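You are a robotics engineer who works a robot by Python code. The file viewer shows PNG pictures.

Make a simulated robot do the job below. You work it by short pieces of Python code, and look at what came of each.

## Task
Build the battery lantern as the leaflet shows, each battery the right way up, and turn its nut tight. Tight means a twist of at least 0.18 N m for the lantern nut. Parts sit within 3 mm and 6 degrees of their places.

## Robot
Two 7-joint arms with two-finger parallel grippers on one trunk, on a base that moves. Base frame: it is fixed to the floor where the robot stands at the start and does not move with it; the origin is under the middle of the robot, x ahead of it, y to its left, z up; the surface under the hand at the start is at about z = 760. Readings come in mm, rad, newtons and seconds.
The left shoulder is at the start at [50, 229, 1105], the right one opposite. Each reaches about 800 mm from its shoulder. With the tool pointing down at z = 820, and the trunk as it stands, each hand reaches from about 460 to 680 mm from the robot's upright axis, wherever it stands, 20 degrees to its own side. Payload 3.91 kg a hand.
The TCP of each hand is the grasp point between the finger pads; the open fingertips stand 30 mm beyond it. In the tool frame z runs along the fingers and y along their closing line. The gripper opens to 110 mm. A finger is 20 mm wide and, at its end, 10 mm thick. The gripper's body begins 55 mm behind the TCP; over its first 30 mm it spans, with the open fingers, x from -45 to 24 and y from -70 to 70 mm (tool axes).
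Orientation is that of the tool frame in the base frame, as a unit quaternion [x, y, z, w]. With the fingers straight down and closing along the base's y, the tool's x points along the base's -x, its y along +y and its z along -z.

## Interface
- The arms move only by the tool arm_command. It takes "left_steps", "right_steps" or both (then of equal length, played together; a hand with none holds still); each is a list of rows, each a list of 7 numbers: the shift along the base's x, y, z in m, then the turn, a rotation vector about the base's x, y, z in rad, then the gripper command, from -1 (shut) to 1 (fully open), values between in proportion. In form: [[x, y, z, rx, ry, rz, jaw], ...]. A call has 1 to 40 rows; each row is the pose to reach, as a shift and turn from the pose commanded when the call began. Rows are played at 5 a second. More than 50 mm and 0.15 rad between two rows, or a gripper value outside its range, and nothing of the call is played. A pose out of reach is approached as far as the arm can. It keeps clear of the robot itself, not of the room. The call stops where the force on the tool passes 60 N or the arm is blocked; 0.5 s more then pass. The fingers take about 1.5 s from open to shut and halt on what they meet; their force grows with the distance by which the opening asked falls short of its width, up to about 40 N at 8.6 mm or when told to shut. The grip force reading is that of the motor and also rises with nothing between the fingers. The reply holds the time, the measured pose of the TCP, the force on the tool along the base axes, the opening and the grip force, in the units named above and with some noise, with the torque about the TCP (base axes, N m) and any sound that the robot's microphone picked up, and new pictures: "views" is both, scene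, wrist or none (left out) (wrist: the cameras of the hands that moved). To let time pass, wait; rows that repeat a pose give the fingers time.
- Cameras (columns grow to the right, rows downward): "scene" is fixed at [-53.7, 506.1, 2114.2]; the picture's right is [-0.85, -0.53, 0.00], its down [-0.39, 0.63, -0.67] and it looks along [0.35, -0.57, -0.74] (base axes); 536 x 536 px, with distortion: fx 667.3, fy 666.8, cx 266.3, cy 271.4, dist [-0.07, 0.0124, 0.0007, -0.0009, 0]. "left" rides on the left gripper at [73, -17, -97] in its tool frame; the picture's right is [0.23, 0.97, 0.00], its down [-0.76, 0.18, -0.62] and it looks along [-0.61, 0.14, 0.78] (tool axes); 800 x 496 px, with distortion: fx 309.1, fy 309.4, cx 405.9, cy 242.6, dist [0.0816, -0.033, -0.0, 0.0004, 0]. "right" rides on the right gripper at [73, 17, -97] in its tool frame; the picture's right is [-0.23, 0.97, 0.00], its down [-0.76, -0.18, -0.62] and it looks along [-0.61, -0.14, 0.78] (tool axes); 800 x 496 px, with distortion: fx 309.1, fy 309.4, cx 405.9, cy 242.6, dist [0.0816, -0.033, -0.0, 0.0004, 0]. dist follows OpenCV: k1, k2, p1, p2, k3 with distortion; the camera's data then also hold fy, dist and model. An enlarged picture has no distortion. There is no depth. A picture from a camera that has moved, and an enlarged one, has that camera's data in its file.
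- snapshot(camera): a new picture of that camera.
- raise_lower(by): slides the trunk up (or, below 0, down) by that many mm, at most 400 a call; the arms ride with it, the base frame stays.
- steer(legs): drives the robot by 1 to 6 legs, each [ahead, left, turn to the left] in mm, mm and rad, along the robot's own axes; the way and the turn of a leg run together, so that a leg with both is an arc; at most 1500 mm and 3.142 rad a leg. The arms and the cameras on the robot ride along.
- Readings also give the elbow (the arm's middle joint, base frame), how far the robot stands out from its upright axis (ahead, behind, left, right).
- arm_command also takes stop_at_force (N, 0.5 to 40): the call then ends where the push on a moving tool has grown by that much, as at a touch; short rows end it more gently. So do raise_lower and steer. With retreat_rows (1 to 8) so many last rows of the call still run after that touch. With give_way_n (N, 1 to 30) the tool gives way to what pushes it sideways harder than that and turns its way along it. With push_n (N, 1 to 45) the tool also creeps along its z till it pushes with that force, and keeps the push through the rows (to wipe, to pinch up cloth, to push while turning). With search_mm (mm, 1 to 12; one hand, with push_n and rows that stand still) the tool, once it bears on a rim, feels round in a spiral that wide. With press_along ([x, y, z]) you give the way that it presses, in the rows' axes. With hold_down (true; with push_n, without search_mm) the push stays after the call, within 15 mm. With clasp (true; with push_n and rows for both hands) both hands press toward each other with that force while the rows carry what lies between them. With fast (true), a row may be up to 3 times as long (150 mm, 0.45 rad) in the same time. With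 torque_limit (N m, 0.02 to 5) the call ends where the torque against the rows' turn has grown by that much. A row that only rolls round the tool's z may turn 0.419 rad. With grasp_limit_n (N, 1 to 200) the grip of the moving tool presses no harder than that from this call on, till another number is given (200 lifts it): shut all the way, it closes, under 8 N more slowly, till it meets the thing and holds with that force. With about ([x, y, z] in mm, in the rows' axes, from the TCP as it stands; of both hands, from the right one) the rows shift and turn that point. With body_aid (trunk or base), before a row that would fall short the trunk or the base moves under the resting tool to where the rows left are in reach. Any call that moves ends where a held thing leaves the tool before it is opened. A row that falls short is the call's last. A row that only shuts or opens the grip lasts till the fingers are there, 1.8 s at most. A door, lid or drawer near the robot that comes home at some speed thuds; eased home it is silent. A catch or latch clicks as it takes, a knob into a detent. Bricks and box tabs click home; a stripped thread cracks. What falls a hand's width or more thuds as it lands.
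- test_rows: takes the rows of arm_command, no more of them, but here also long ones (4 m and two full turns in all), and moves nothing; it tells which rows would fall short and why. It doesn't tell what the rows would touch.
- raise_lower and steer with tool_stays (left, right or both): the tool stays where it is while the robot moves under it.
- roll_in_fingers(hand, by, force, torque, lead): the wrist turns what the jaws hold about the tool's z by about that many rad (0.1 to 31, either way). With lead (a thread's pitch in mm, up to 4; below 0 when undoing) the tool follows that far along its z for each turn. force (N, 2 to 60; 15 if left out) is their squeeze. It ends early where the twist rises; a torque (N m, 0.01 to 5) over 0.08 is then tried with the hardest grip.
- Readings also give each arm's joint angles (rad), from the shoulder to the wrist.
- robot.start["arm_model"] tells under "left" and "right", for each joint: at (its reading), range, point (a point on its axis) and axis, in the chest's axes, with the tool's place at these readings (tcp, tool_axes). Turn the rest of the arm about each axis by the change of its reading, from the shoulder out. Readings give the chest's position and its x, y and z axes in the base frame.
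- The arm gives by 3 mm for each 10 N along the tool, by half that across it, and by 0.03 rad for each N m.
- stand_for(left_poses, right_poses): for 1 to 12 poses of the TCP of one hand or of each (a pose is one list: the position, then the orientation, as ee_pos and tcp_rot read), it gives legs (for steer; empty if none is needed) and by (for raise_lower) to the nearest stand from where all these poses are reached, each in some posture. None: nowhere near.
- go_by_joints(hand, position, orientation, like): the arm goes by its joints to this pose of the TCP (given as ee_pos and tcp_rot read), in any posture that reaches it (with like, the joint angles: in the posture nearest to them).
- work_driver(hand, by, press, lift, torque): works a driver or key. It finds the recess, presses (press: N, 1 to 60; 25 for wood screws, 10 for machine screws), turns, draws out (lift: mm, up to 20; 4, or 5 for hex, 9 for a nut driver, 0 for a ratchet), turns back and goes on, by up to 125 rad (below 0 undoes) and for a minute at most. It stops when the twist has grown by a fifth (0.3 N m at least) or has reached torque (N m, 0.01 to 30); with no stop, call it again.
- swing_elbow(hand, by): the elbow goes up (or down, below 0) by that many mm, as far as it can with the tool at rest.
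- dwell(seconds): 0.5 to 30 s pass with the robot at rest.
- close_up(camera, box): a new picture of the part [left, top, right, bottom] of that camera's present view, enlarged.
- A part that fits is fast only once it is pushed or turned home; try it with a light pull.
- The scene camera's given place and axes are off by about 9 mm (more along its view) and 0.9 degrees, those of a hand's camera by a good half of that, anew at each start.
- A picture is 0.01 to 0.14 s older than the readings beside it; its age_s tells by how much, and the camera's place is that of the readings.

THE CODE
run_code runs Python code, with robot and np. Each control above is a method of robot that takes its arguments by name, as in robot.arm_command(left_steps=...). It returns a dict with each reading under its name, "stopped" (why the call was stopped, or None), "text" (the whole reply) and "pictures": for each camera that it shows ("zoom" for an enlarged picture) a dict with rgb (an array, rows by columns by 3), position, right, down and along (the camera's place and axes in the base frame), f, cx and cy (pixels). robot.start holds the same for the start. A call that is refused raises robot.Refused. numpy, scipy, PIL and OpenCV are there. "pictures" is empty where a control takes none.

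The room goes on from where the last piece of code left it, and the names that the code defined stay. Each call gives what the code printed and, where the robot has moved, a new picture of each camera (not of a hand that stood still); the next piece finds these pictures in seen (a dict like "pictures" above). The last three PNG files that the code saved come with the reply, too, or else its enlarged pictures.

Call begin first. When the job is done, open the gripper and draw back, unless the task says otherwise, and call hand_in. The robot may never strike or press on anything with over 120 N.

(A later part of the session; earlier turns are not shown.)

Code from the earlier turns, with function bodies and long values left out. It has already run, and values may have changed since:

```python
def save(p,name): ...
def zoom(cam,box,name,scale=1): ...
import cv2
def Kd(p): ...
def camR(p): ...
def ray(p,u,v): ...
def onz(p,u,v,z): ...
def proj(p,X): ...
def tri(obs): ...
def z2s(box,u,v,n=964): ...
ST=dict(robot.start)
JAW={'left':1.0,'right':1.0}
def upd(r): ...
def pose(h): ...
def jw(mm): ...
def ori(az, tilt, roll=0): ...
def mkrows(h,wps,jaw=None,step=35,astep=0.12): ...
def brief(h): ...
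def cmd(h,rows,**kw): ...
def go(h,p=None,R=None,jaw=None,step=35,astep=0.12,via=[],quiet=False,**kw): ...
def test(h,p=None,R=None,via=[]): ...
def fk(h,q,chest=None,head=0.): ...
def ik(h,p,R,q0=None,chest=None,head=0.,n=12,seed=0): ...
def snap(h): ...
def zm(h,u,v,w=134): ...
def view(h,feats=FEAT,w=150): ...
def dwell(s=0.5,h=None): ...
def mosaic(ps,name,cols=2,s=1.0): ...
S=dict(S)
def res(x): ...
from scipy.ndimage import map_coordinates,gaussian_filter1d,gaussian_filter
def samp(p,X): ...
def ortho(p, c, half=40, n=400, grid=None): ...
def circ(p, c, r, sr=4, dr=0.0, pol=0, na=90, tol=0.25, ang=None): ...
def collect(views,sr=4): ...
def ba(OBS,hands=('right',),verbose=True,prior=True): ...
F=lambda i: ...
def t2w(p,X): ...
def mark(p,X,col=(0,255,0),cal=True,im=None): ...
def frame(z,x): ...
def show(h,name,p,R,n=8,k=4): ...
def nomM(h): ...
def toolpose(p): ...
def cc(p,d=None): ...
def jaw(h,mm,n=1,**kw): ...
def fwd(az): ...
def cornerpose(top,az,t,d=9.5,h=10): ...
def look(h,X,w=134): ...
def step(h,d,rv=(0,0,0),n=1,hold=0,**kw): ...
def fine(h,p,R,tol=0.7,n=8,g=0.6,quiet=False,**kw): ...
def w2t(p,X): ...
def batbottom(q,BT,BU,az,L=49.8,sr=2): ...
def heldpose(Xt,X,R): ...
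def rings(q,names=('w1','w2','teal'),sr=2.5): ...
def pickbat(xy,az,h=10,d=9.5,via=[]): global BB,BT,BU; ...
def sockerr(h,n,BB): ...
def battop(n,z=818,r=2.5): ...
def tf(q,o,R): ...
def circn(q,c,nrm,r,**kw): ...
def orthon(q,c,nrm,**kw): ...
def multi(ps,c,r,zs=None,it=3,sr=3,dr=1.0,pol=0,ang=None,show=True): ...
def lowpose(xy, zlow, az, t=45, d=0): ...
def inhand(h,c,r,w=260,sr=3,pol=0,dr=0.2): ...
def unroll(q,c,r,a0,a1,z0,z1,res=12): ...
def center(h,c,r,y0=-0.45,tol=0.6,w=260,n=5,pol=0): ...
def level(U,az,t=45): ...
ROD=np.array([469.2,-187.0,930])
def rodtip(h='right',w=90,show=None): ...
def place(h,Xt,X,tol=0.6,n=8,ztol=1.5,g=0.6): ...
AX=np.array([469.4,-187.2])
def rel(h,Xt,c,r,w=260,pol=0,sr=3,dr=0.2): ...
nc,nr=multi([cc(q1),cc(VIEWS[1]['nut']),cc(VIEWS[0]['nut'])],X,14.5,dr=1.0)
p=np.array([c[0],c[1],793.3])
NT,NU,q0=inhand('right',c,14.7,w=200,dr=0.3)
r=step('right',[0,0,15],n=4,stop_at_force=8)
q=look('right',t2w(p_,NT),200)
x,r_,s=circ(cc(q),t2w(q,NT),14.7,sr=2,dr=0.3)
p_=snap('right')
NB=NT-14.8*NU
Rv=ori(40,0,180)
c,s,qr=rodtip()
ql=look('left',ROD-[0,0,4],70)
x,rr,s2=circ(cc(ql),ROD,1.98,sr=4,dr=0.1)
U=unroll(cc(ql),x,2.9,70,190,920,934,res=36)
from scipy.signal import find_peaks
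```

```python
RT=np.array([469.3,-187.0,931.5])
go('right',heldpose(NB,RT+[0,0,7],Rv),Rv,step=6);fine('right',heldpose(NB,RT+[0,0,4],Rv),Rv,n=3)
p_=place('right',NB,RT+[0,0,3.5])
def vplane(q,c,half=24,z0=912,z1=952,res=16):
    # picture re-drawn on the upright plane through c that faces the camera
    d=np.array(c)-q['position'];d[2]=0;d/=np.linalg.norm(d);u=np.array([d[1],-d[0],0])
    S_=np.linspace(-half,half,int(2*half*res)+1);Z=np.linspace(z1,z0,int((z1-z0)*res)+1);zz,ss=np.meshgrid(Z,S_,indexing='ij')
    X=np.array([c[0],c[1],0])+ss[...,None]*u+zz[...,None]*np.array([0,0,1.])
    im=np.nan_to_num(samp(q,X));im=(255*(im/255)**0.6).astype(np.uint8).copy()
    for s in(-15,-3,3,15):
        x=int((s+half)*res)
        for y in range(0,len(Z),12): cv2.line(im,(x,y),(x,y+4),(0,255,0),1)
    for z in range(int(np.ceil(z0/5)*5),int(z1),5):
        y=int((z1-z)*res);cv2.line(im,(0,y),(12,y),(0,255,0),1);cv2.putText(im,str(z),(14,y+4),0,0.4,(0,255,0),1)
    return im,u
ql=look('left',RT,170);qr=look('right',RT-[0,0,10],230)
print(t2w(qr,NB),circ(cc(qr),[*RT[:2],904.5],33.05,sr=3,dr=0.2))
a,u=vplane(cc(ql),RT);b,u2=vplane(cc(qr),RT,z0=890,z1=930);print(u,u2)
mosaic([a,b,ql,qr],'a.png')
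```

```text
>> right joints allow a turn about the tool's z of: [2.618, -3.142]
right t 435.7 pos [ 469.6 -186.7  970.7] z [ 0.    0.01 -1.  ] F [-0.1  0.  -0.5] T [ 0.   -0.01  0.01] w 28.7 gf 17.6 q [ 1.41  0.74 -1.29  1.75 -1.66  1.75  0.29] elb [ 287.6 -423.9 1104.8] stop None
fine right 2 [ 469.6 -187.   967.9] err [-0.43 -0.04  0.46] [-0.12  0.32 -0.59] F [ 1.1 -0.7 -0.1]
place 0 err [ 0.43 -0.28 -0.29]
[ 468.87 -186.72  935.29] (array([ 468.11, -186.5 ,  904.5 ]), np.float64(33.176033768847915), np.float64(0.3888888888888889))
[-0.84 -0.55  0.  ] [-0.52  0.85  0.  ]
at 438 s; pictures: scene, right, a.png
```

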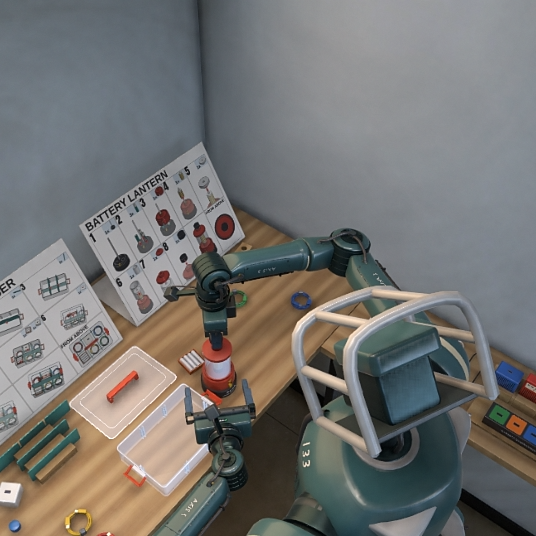

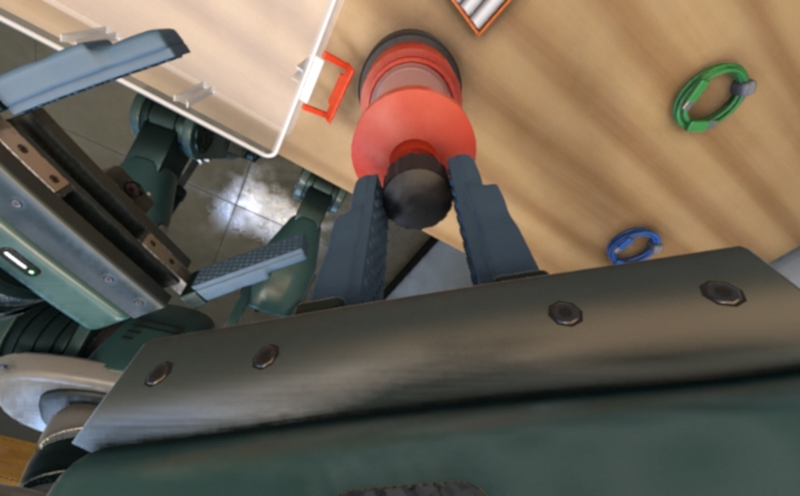

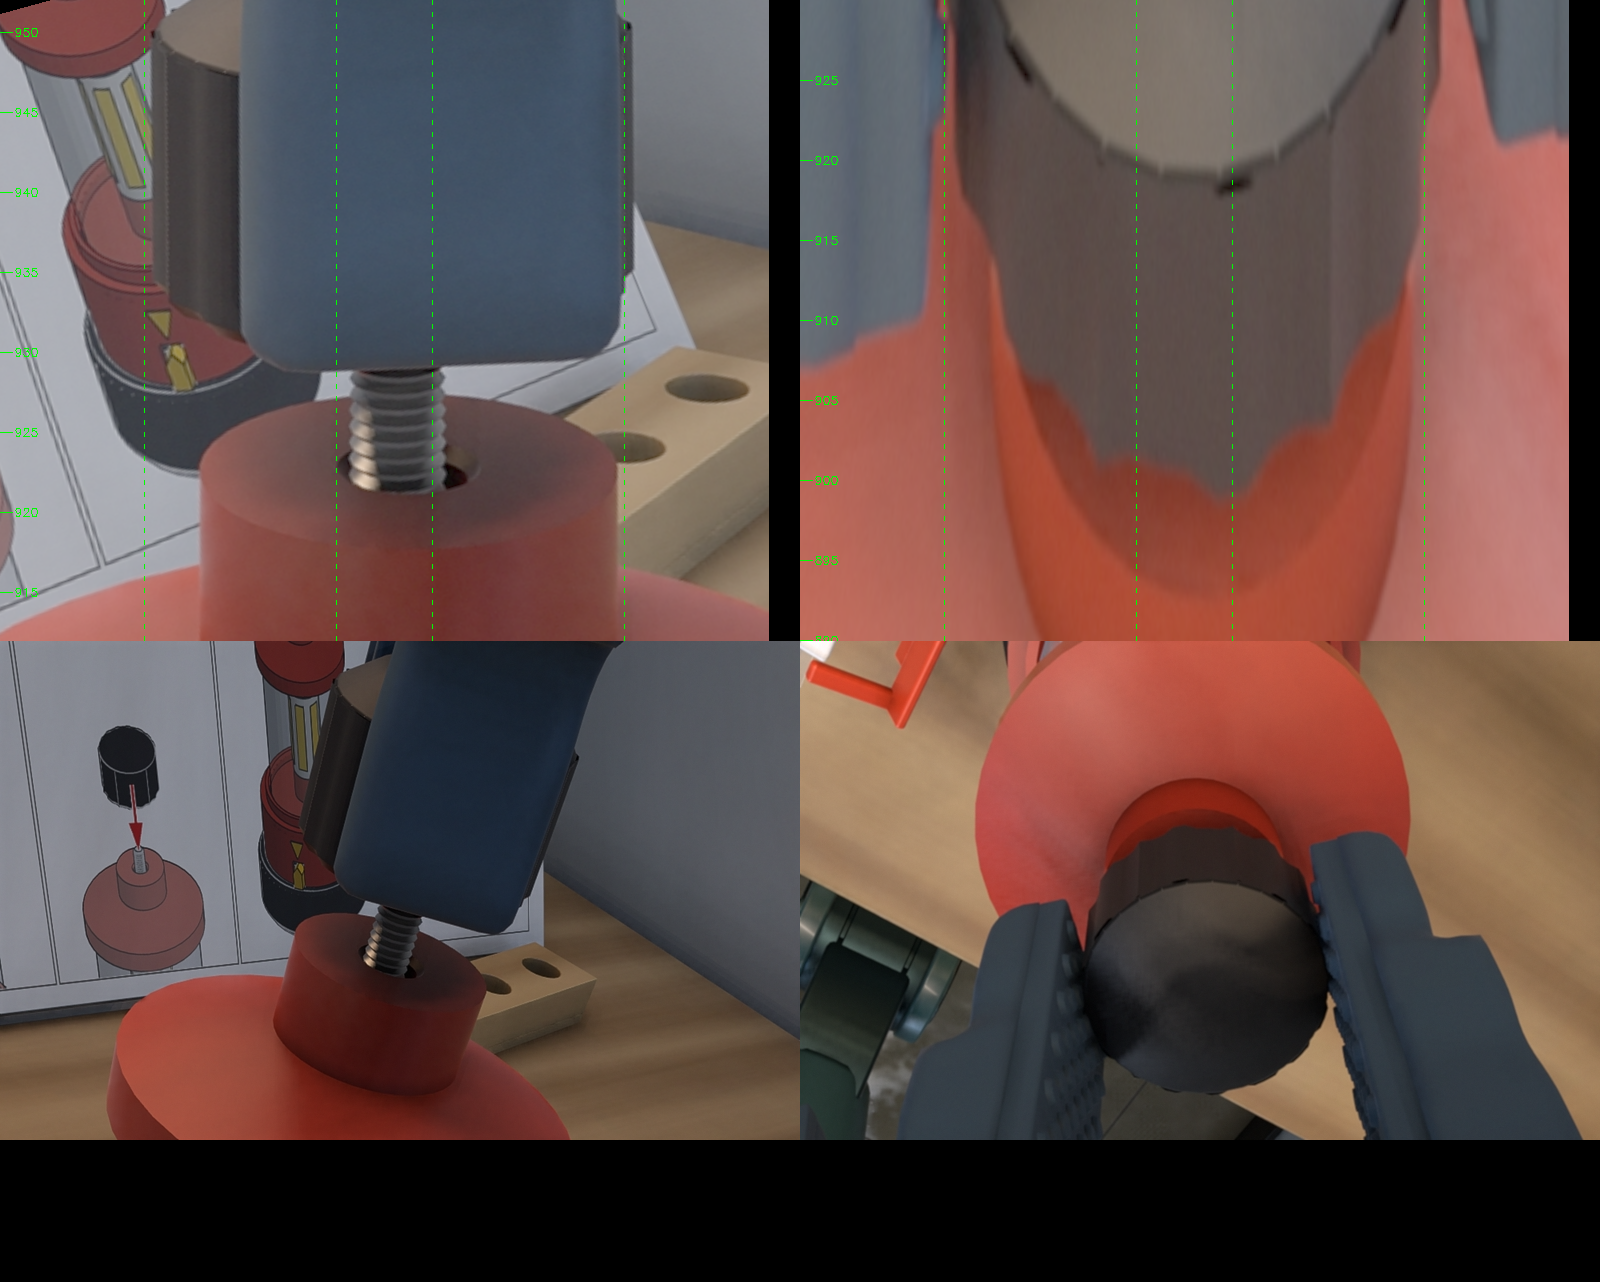

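```python
r=step('right',[-0.3,0.1,-9],n=10,stop_at_force=3);brief('right');dwell(0.5,'right')
def nutview(name='a.png'):
    ql=look('left',RT,170);qr=look('right',RT-[0,0,10],230);print('nut bottom',t2w(qr,NB))
    a,u=vplane(cc(ql),RT,z0=908,z1=950,res=12);qb=look('left',[445,-181,805],150)
    mosaic([a,qb,ql,qr],name)
nutview()
```

```text
right t 440.3 pos [ 470.2 -186.8  959.7] z [-0. -0. -1.] F [-0.9 -0.2 -1.3] T [0.03 0.04 0.01] w 28.7 gf 17.4 q [ 1.39  0.73 -1.3   1.74 -1.67  1.74  0.29] elb [ 289.1 -420.5 1101.1] stop stopped in row 10 (right hand): the force on the tool changed by as much as was asked; the commanded pose now lies on the row's line, as far along as the tool got
right t 440.8 pos [ 470.2 -186.8  959.7] z [-0. -0. -1.] F [-1.6  0.4 -0.1] T [ 0.04  0.03 -0.01] w 28.7 gf 17.0 q [ 1.39  0.73 -1.3   1.74 -1.67  1.74  0.29] elb [ 289.1 -420.5 1101.1] stop None
nut bottom [ 469.67 -186.92  927.24]
at 441 s; pictures: scene, right, a.png
```

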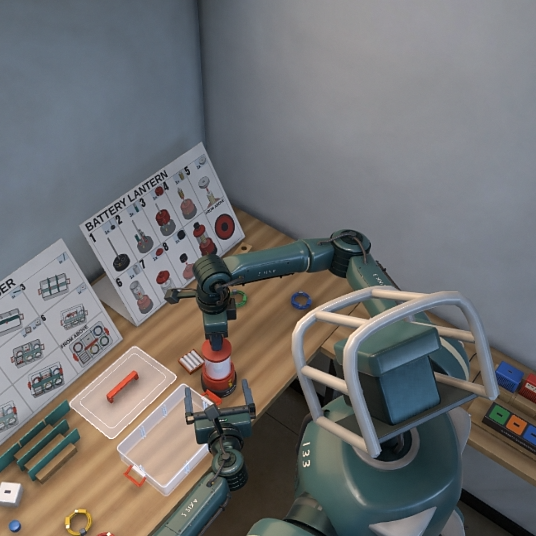

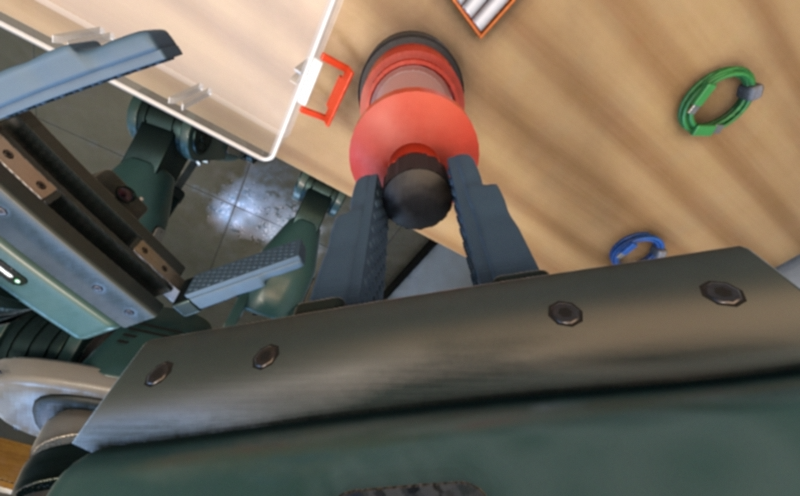

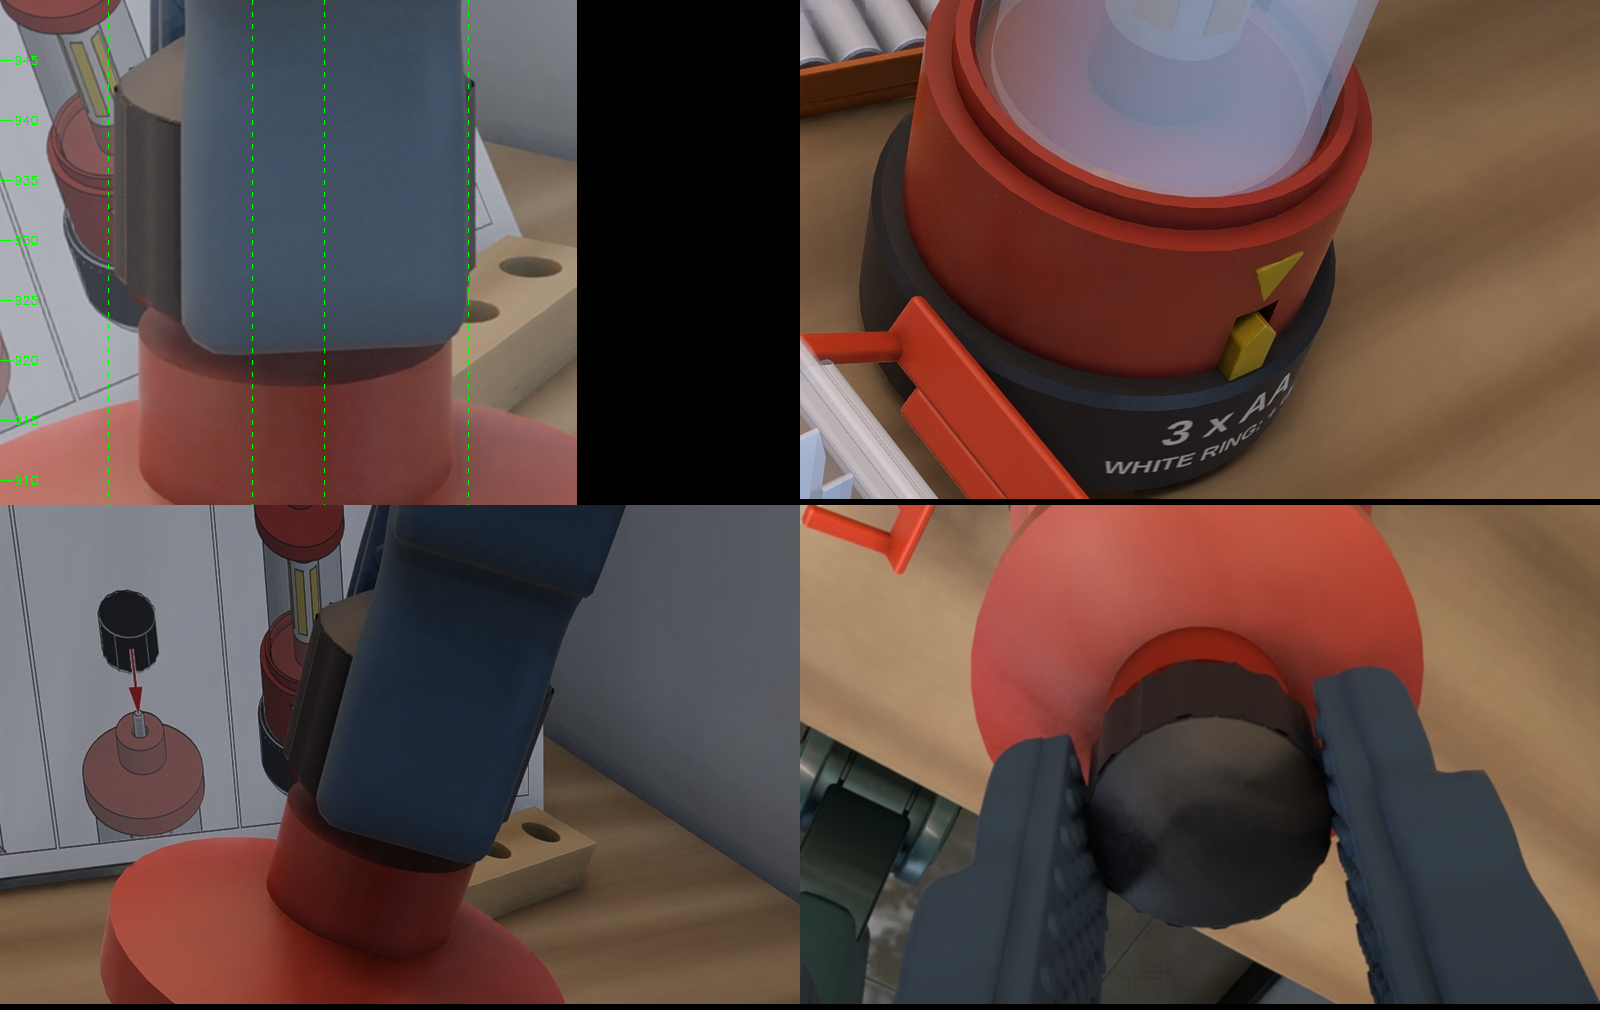

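```python
def roll(h,a,n=None,dz=0,jawv=None,**kw):
    n=n or int(np.ceil(abs(a)/0.2));z=pose(h)[1].apply([0,0,1]);z=np.array([0,0,-1.]);j=JAW[h] if jawv is None else jawv
    rows=[[0,0,float(dz*(i+1)/n/1000),*[float(v) for v in z*a*(i+1)/n],j] for i in range(n)]
    r=cmd(h,rows,**kw);brief(h);return r
r=roll('right',2.3,push_n=4,torque_limit=0.15);dwell(0.5,'right')
nutview()
```

```text
>> right joints allow a turn about the tool's z of: [0.349, -5.585]
right t 443.6 pos [ 469.9 -186.7  959.3] z [-0. -0. -1.] F [-1.5 -0.3  3.4] T [-0.04  0.04  0.02] w 28.7 gf 17.7 q [ 1.32  0.72 -1.2   1.75 -1.73  1.8   2.58] elb [ 287.6 -415.8 1086.2] stop None
right t 444.1 pos [ 469.9 -186.6  959.2] z [-0. -0. -1.] F [-2.6 -0.8  2.9] T [ 0.02  0.06 -0.01] w 28.7 gf 17.1 q [ 1.32  0.72 -1.2   1.75 -1.73  1.8   2.58] elb [ 287.6 -415.8 1086.2] stop None
nut bottom [ 470.37 -186.67  926.9 ]
at 444 s; pictures: scene, right, a.png
```

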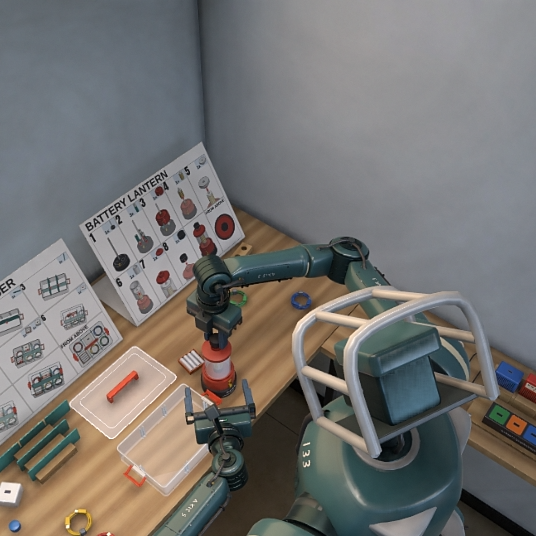

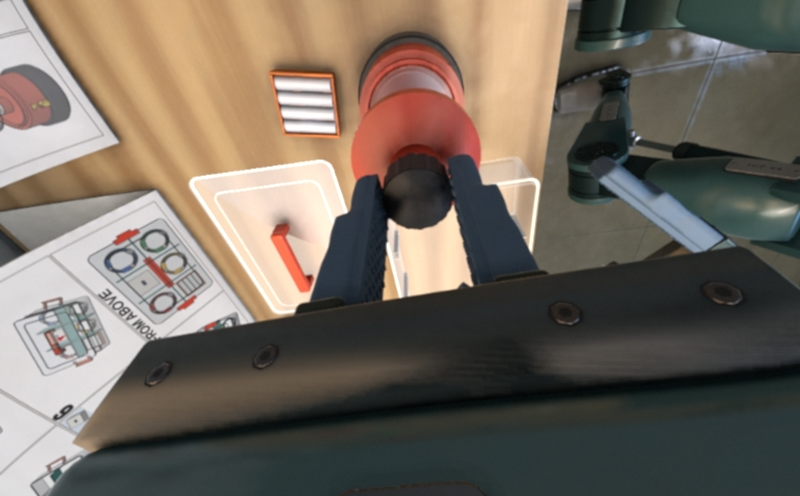

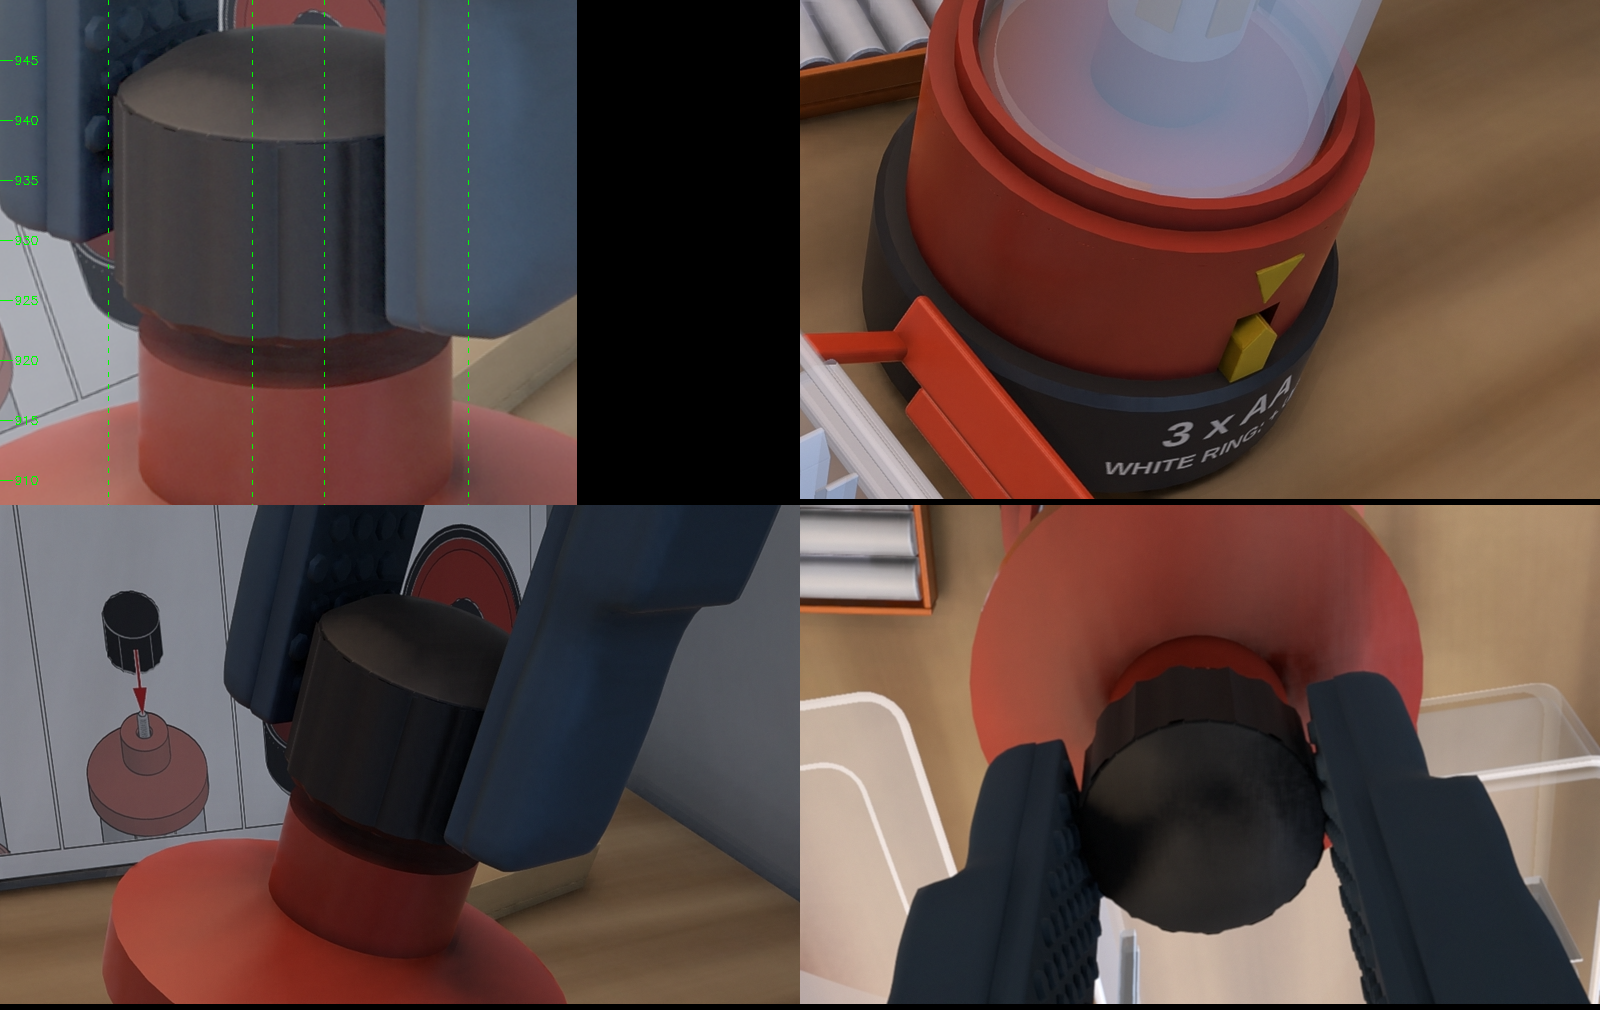

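```python
def stroke(a=5.2):
    jaw('right',38)
    roll('right',-a,n=14)
    p_=snap('right');q=look('right',t2w(p_,NT),200);x,r_,s=circ(cc(q),t2w(q,NT),14.75,sr=3,dr=0.2);print('nut in tool',w2t(q,x),round(r_,2),round(s,2))
    jaw('right',0,grasp_limit_n=15)
    r=roll('right',a,n=22,push_n=3,torque_limit=0.12);return r
r=stroke();dwell(0.5,'right');nutview()
```

```text
>> right joints allow a turn about the tool's z of: [0.349, -5.585]
right t 444.8 pos [ 470.3 -187.   956.7] z [-0.01  0.   -1.  ] F [ 0.3 -0.2  0. ] T [ 0.01  0.02 -0.03] w 37.9 gf 0.0 q [ 1.31  0.72 -1.2   1.74 -1.72  1.79  2.58] elb [ 288.4 -417.2 1083.1] stop None
  >> right joints allow a turn about the tool's z of: [5.585, -0.349]
right t 448.0 pos [ 469.5 -189.   957. ] z [ 0.    0.01 -1.  ] F [-0.7  0.4 -0.2] T [-0.04  0.02  0.01] w 37.9 gf 0.0 q [ 1.45  0.75 -1.37  1.75 -1.64  1.69 -2.61] elb [ 286.  -426.3 1109. ] stop None
nut in tool [-0.97  0.44 17.14] 15.08 0.54
  >> right joints allow a turn about the tool's z of: [5.585, -0.349]
right t 449.3 pos [ 470.1 -186.3  957.2] z [ 0.    0.01 -1.  ] F [-1.4  0.3  1. ] T [-0.02 -0.01  0.02] w 29.1 gf 12.3 q [ 1.45  0.75 -1.37  1.75 -1.64  1.69 -2.61] elb [ 288.9 -428.2 1107.2] stop None
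  >> right joints allow a turn about the tool's z of: [0.349, -5.585]
right t 454.2 pos [ 472.2 -187.3  957. ] z [-0.    0.01 -1.  ] F [0.6 2.  3.4] T [ 0.01 -0.08  0.  ] w 29.1 gf 12.3 q [ 1.29  0.71 -1.17  1.74 -1.74  1.81  2.58] elb [ 288.4 -418.1 1076.7] stop None
right t 454.7 pos [ 471.8 -187.1  956.9] z [-0.    0.01 -1.  ] F [1.1 1.8 2.7] T [ 0.05 -0.15  0.  ] w 29.1 gf 12.2 q [ 1.29  0.71 -1.17  1.74 -1.74  1.81  2.58] elb [ 288.4 -418.1 1076.7] stop None
nut bottom [ 472.22 -186.46  924.06]
at 455 s; pictures: scene, right, a.png
```

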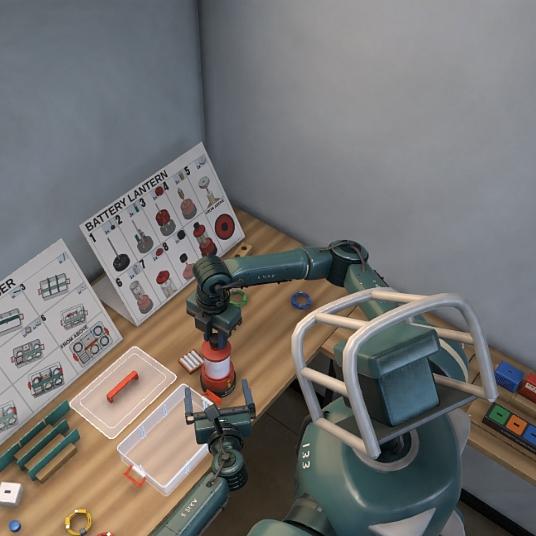

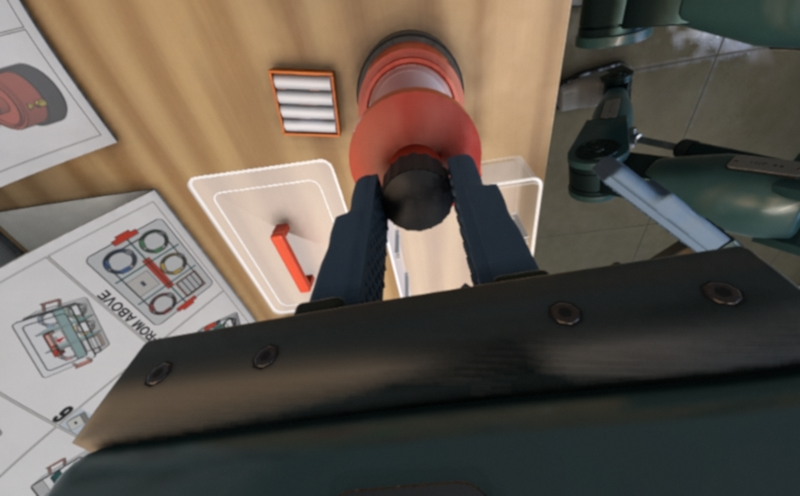

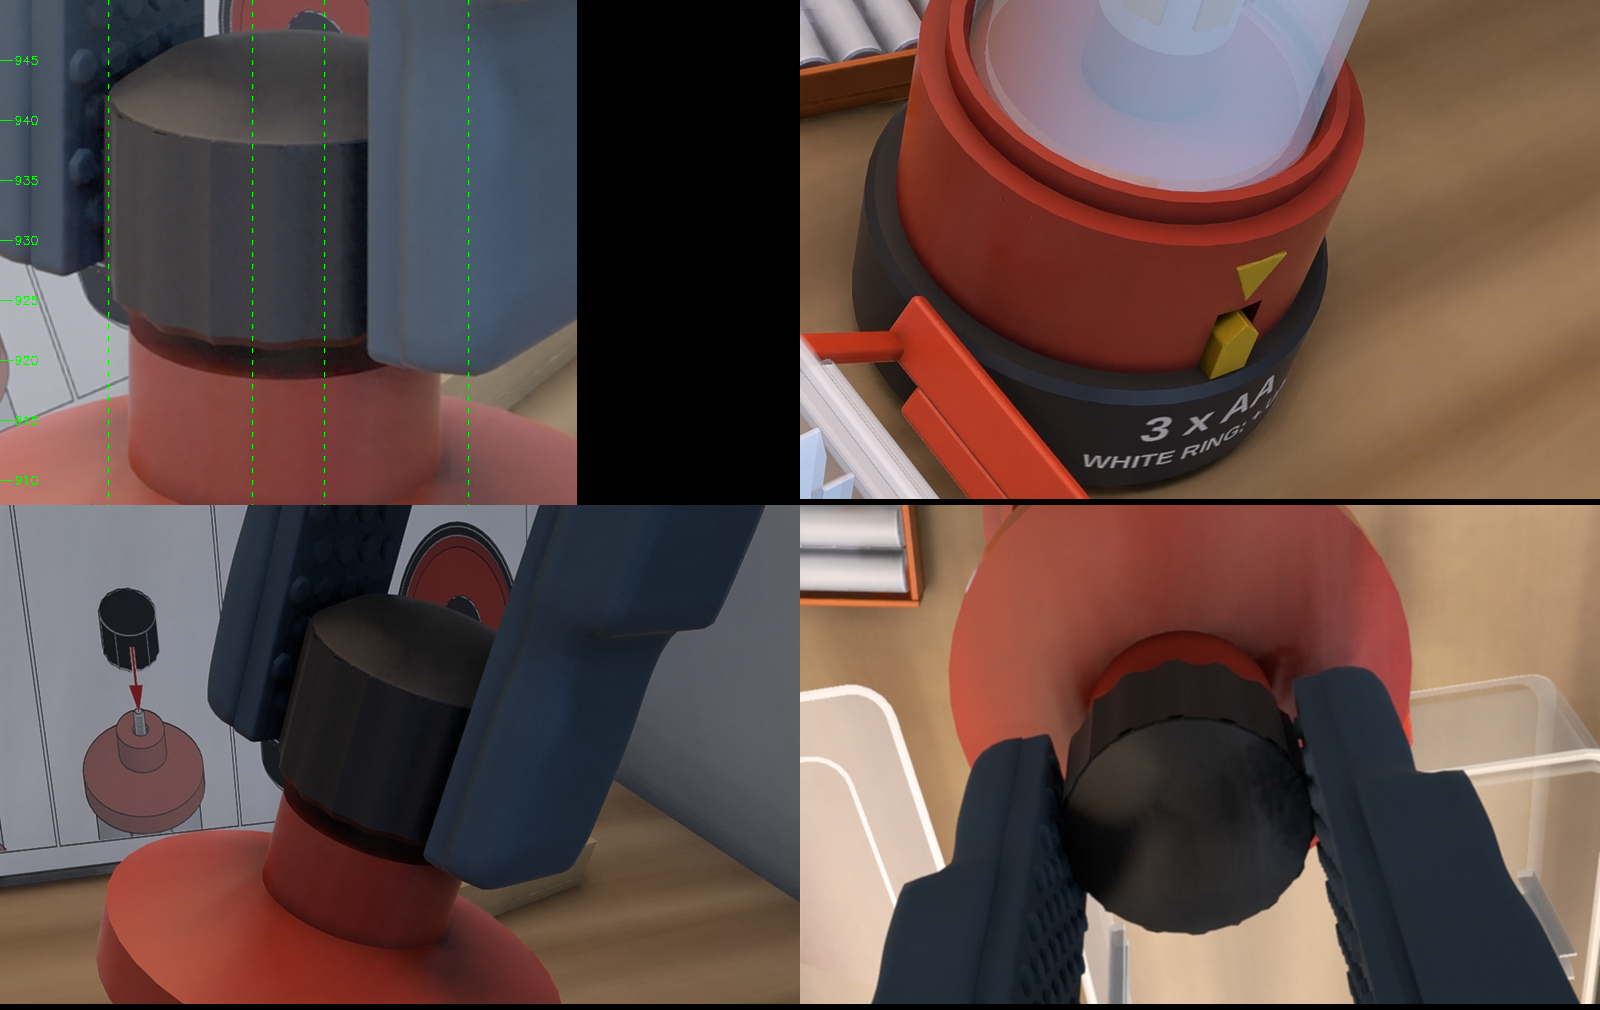

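```python
jaw('right',40)
step('right',[0,0,30],n=3);roll('right',-2.6,n=8);dwell(0.5)
pl=snap('left');pr=snap('right')
ql=look('left',[*AX,822],200);qr=look('right',[*AX,890],260)
print(circ(cc(ql),[*AX,821.8],37.05,sr=4,dr=0.1),circ(cc(qr),[*AX,904.5],33.05,sr=4,dr=0.2),circ(cc(qr),[*AX,940.5],14.75,sr=4,dr=0.2))
a=zm('right',290,120,260);b=zm('left',340,240,260)
mosaic([a,b],'a.png')
```

```text
>> right joints allow a turn about the tool's z of: [0.349, -5.585]
right t 455.3 pos [ 470.9 -185.8  953.6] z [-0.    0.01 -1.  ] F [ 0.  -0.2 -0.2] T [ 0.02  0.01 -0.02] w 40.3 gf 0.1 q [ 1.29  0.71 -1.17  1.75 -1.74  1.81  2.58] elb [ 287.7 -419.6 1076. ] stop None
  >> right joints allow a turn about the tool's z of: [2.967, -2.967]
right t 458.2 pos [ 472.  -188.1  984.5] z [ 0. -0. -1.] F [0.4 0.3 0.5] T [-0.02 -0.01  0.  ] w 40.3 gf 0.0 q [ 1.44  0.73 -1.29  1.74 -1.64  1.78 -0.01] elb [ 294.6 -421.9 1114. ] stop None
(array([ 469.88, -187.25,  821.8 ]), np.float64(37.196476264008105), np.float64(0.6555555555555556)) (array([ 471.97, -186.74,  904.5 ]), np.float64(32.95280721648187), np.float64(0.7555555555555555)) (array([ 471.62, -187.18,  940.5 ]), np.float64(14.703749614414157), np.float64(0.8))
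at 459 s; pictures: scene, right, a.png
```

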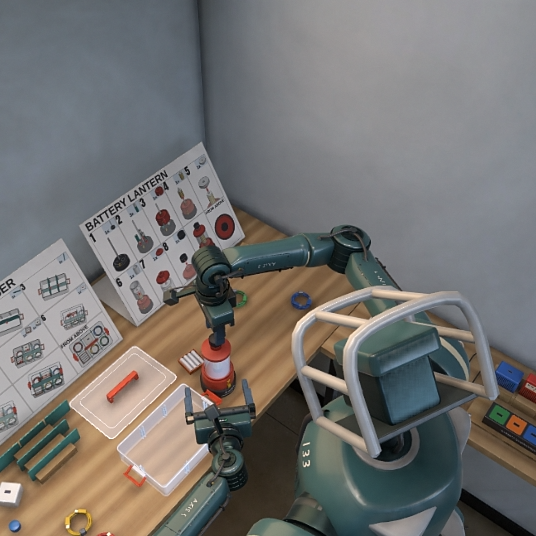

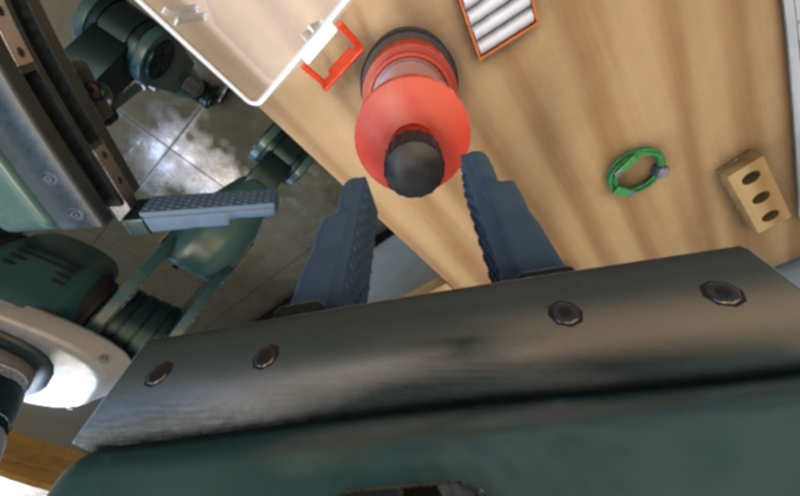

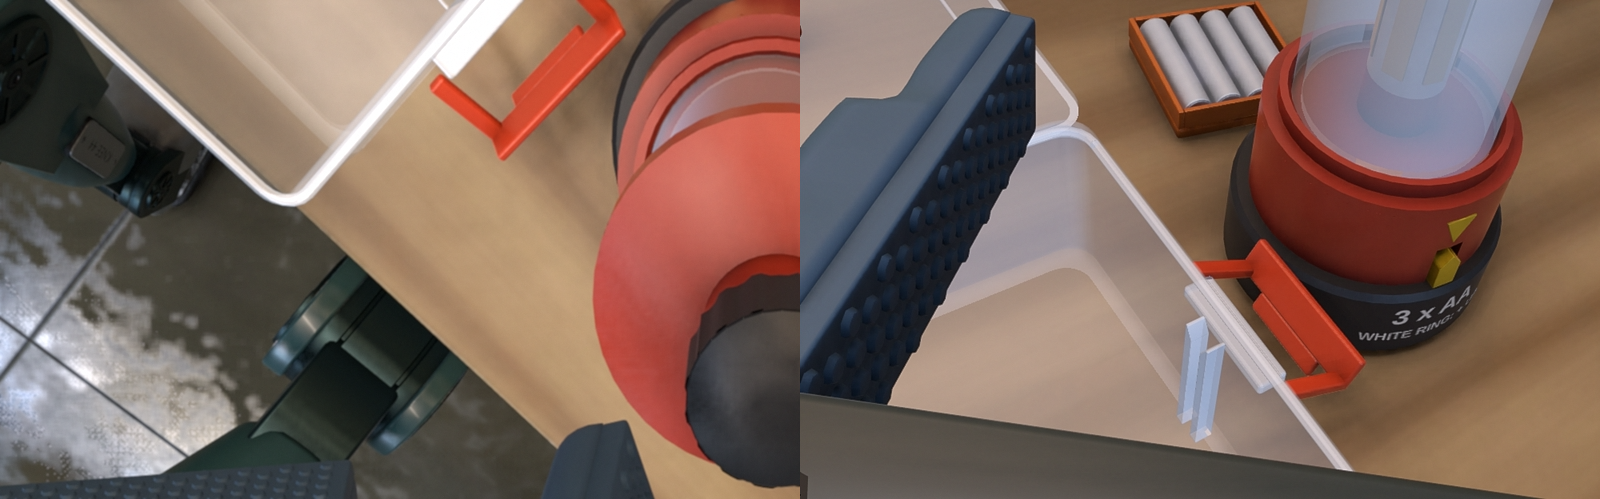

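```python
A_,B_=cc(a),cc(b)
print('latch',tri([(A_,504,157),(B_,562,362)]),tri([(A_,624,30),(B_,462,241)]))
for z in(800,805,810,815):
    print(z,[onz(A_,*uv,z)[:2] for uv in((290,200),(330,163),(425,50))],[onz(B_,*uv,z)[:2] for uv in((270,130),(320,168),(535,455))])
LC=np.array([471.0,-187.2])
pH,RH=lowpose(LC,805,-48,t=61,d=3.0);print(pH,[pH+RH.apply([-45,y,-55]) for y in(-70,70)],pH+RH.apply([73,-17,-97]))
test('left',pH,RH,via=[(pH-fwd(-48)*45+[0,0,45],RH)])
```

```text
latch (array([ 424.44, -136.24,  796.47]), [0.74, 0.74]) (array([ 469.2 , -141.01,  796.58]), [0.75, 0.75])
800 [array([ 377.62, -100.27]), array([ 393.41, -103.45]), array([ 433.07, -107.54])] [array([ 527.41, -121.5 ]), array([ 508.46, -124.34]), array([ 408.37, -111.91])]
805 [array([ 380.11, -100.91]), array([ 395.61, -104.04]), array([ 434.57, -108.05])] [array([ 523.13, -118.82]), array([ 504.65, -121.59]), array([ 407.06, -109.47])]
810 [array([ 382.59, -101.56]), array([ 397.81, -104.63]), array([ 436.06, -108.57])] [array([ 518.84, -116.15]), array([ 500.83, -118.84]), array([ 405.74, -107.04])]
815 [array([ 385.08, -102.21]), array([ 400.02, -105.22]), array([ 437.56, -109.09])] [array([ 514.55, -113.47]), array([ 497.02, -116.09]), array([ 404.42, -104.6 ])]
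[ 458.69 -173.53  828.29] [array([463.93, -74.73, 815.6 ]), array([ 359.89, -168.41,  815.6 ])] [ 438.24 -125.41  939.16]
every row is in reach
at 459 s; pictures: scene
```

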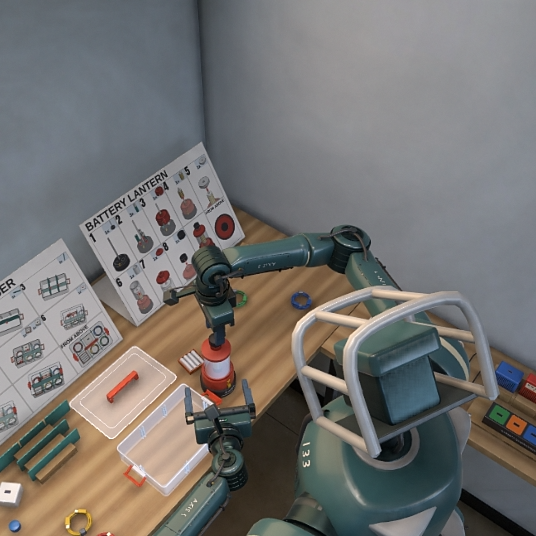

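```python
pH,RH=lowpose(LC,806.8,-48,t=60,d=2.0)
go('left',pH-fwd(-48)*55+[0,0,40],RH,jaw=jw(90))
r=go('left',pH-fwd(-48)*15+[0,0,10],RH,step=8,stop_at_force=3)
ql=look('left',[*LC,822],330);x,r_,s=circ(cc(ql),[*LC,821.8],37.05,sr=4,dr=0.1);print(x,r_,s,w2t(ql,x))
qs=zm('scene',*proj(S,[455,-165,880])[0],110)
mosaic([ql,qs],'a.png')
```

```text
>> left joints allow a turn about the tool's z of: [2.443, -2.618]
left t 459.8 pos [ 423.2 -130.9  869.3] z [ 0.58 -0.64 -0.5 ] F [0.  0.4 0.5] T [0.   0.01 0.02] w 89.7 gf 0.0 q [ 1.14  0.25 -1.73  1.86  0.11 -0.89 -1.87] elb [ 324.6  285.5 1009.8] stop None
  >> left joints allow a turn about the tool's z of: [2.443, -2.443]
left t 462.1 pos [ 448.7 -162.5  841.4] z [ 0.57 -0.65 -0.5 ] F [ 1.1  0.  -0.2] T [0.01 0.01 0.01] w 89.7 gf 0.1 q [ 1.11  0.14 -1.74  1.65  0.09 -0.77 -1.87] elb [324.4 255.  995.3] stop None
[ 471.09 -186.24  821.8 ] 37.30131450180462 0.5666666666666667 [ 0.36 -1.07 38.47]
at 462 s; pictures: scene, left, a.png
```

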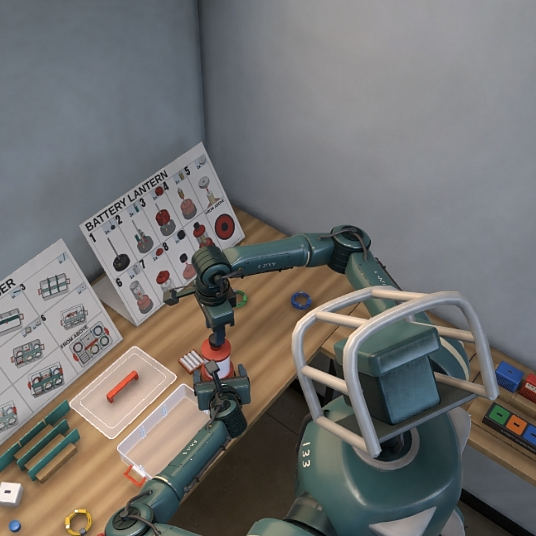

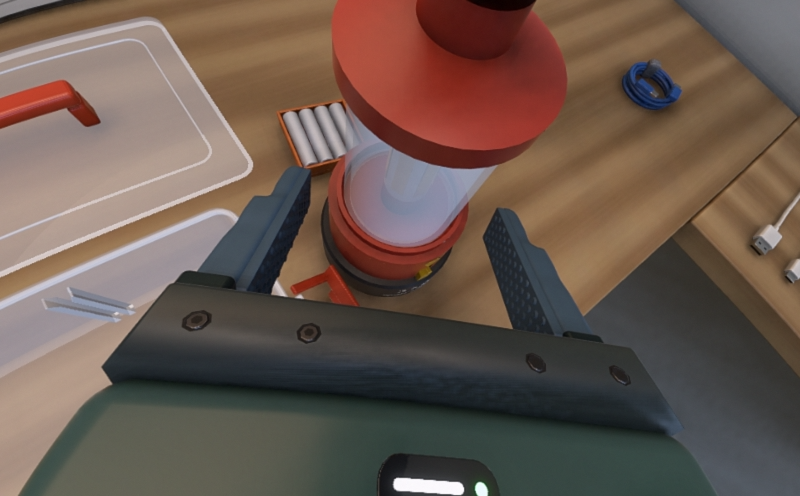

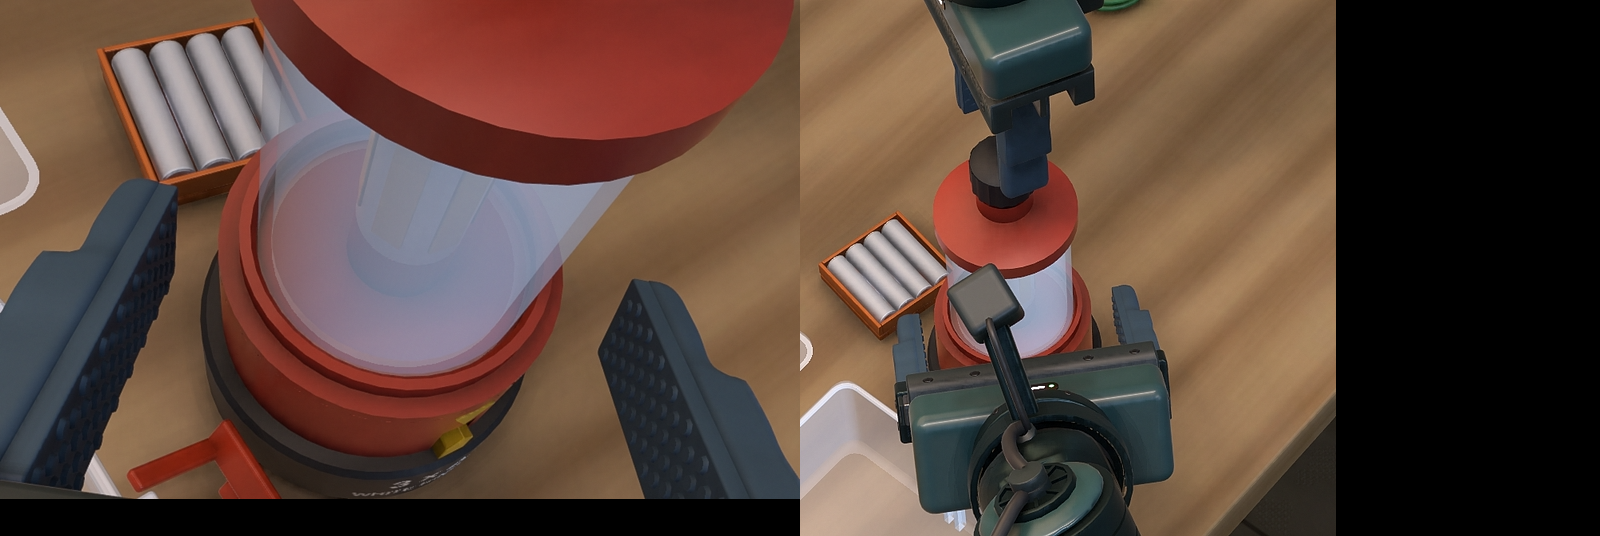

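```python
pH,RH=lowpose(x,807,-48,t=60,d=2.0)
r=go('left',pH,RH,step=4,stop_at_force=3);fine('left',pH,RH,n=3,stop_at_force=3)
for k in range(5):
    ql=look('left',[*LC,822],330);x,r_,s=circ(cc(ql),[*LC,822.5],37.05,sr=4,dr=0.1);e=w2t(ql,x);print(x,r_,s,e)
    if abs(e[1]-0.5)<0.5: break
    step('left',pose('left')[1].apply([0,(e[1]-.5)*.6,0]),hold=1)
jaw('left',0,grasp_limit_n=35);dwell(0.5,'left')
ql=look('left',[*LC,822],330);qr=zm('right',330,110,300)
qs=zm('scene',*proj(S,[455,-165,880])[0],110)
mosaic([ql,qs,qr],'a.png')
```

```text
>> left joints allow a turn about the tool's z of: [2.443, -2.269]
left t 463.6 pos [ 456.  -171.3  829.9] z [ 0.58 -0.64 -0.5 ] F [-0.5  0.4 -0.1] T [-0.01  0.03 -0.03] w 89.7 gf 0.1 q [ 1.09  0.11 -1.74  1.57  0.08 -0.74 -1.87] elb [325.9 241.2 994.6] stop None
fine left 1 [ 458.  -171.7  830.5] err [-0.39  0.44 -0.16] [-0.11 -0.03  0.29] F [ 0.   0.1 -0.5]
[ 470.02 -186.33  822.5 ] 37.191144890859476 0.6 [ 3.15  0.59 20.58]
  >> left joints allow a turn about the tool's z of: [2.443, -2.269]
left t 465.1 pos [ 458.  -171.8  830.6] z [ 0.58 -0.64 -0.5 ] F [0.9 0.7 0.9] T [-0.01  0.02 -0.02] w 73.3 gf 31.0 q [ 1.09  0.1  -1.74  1.57  0.08 -0.74 -1.87] elb [325.9 241.2 994.6] stop None
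left t 465.6 pos [ 458.  -171.8  830.6] z [ 0.58 -0.64 -0.5 ] F [0.3 0.5 0.4] T [0.01 0.02 0.  ] w 73.3 gf 31.1 q [ 1.09  0.1  -1.74  1.57  0.08 -0.74 -1.87] elb [325.9 241.2 994.6] stop None
at 466 s; pictures: scene, left, a.png
```

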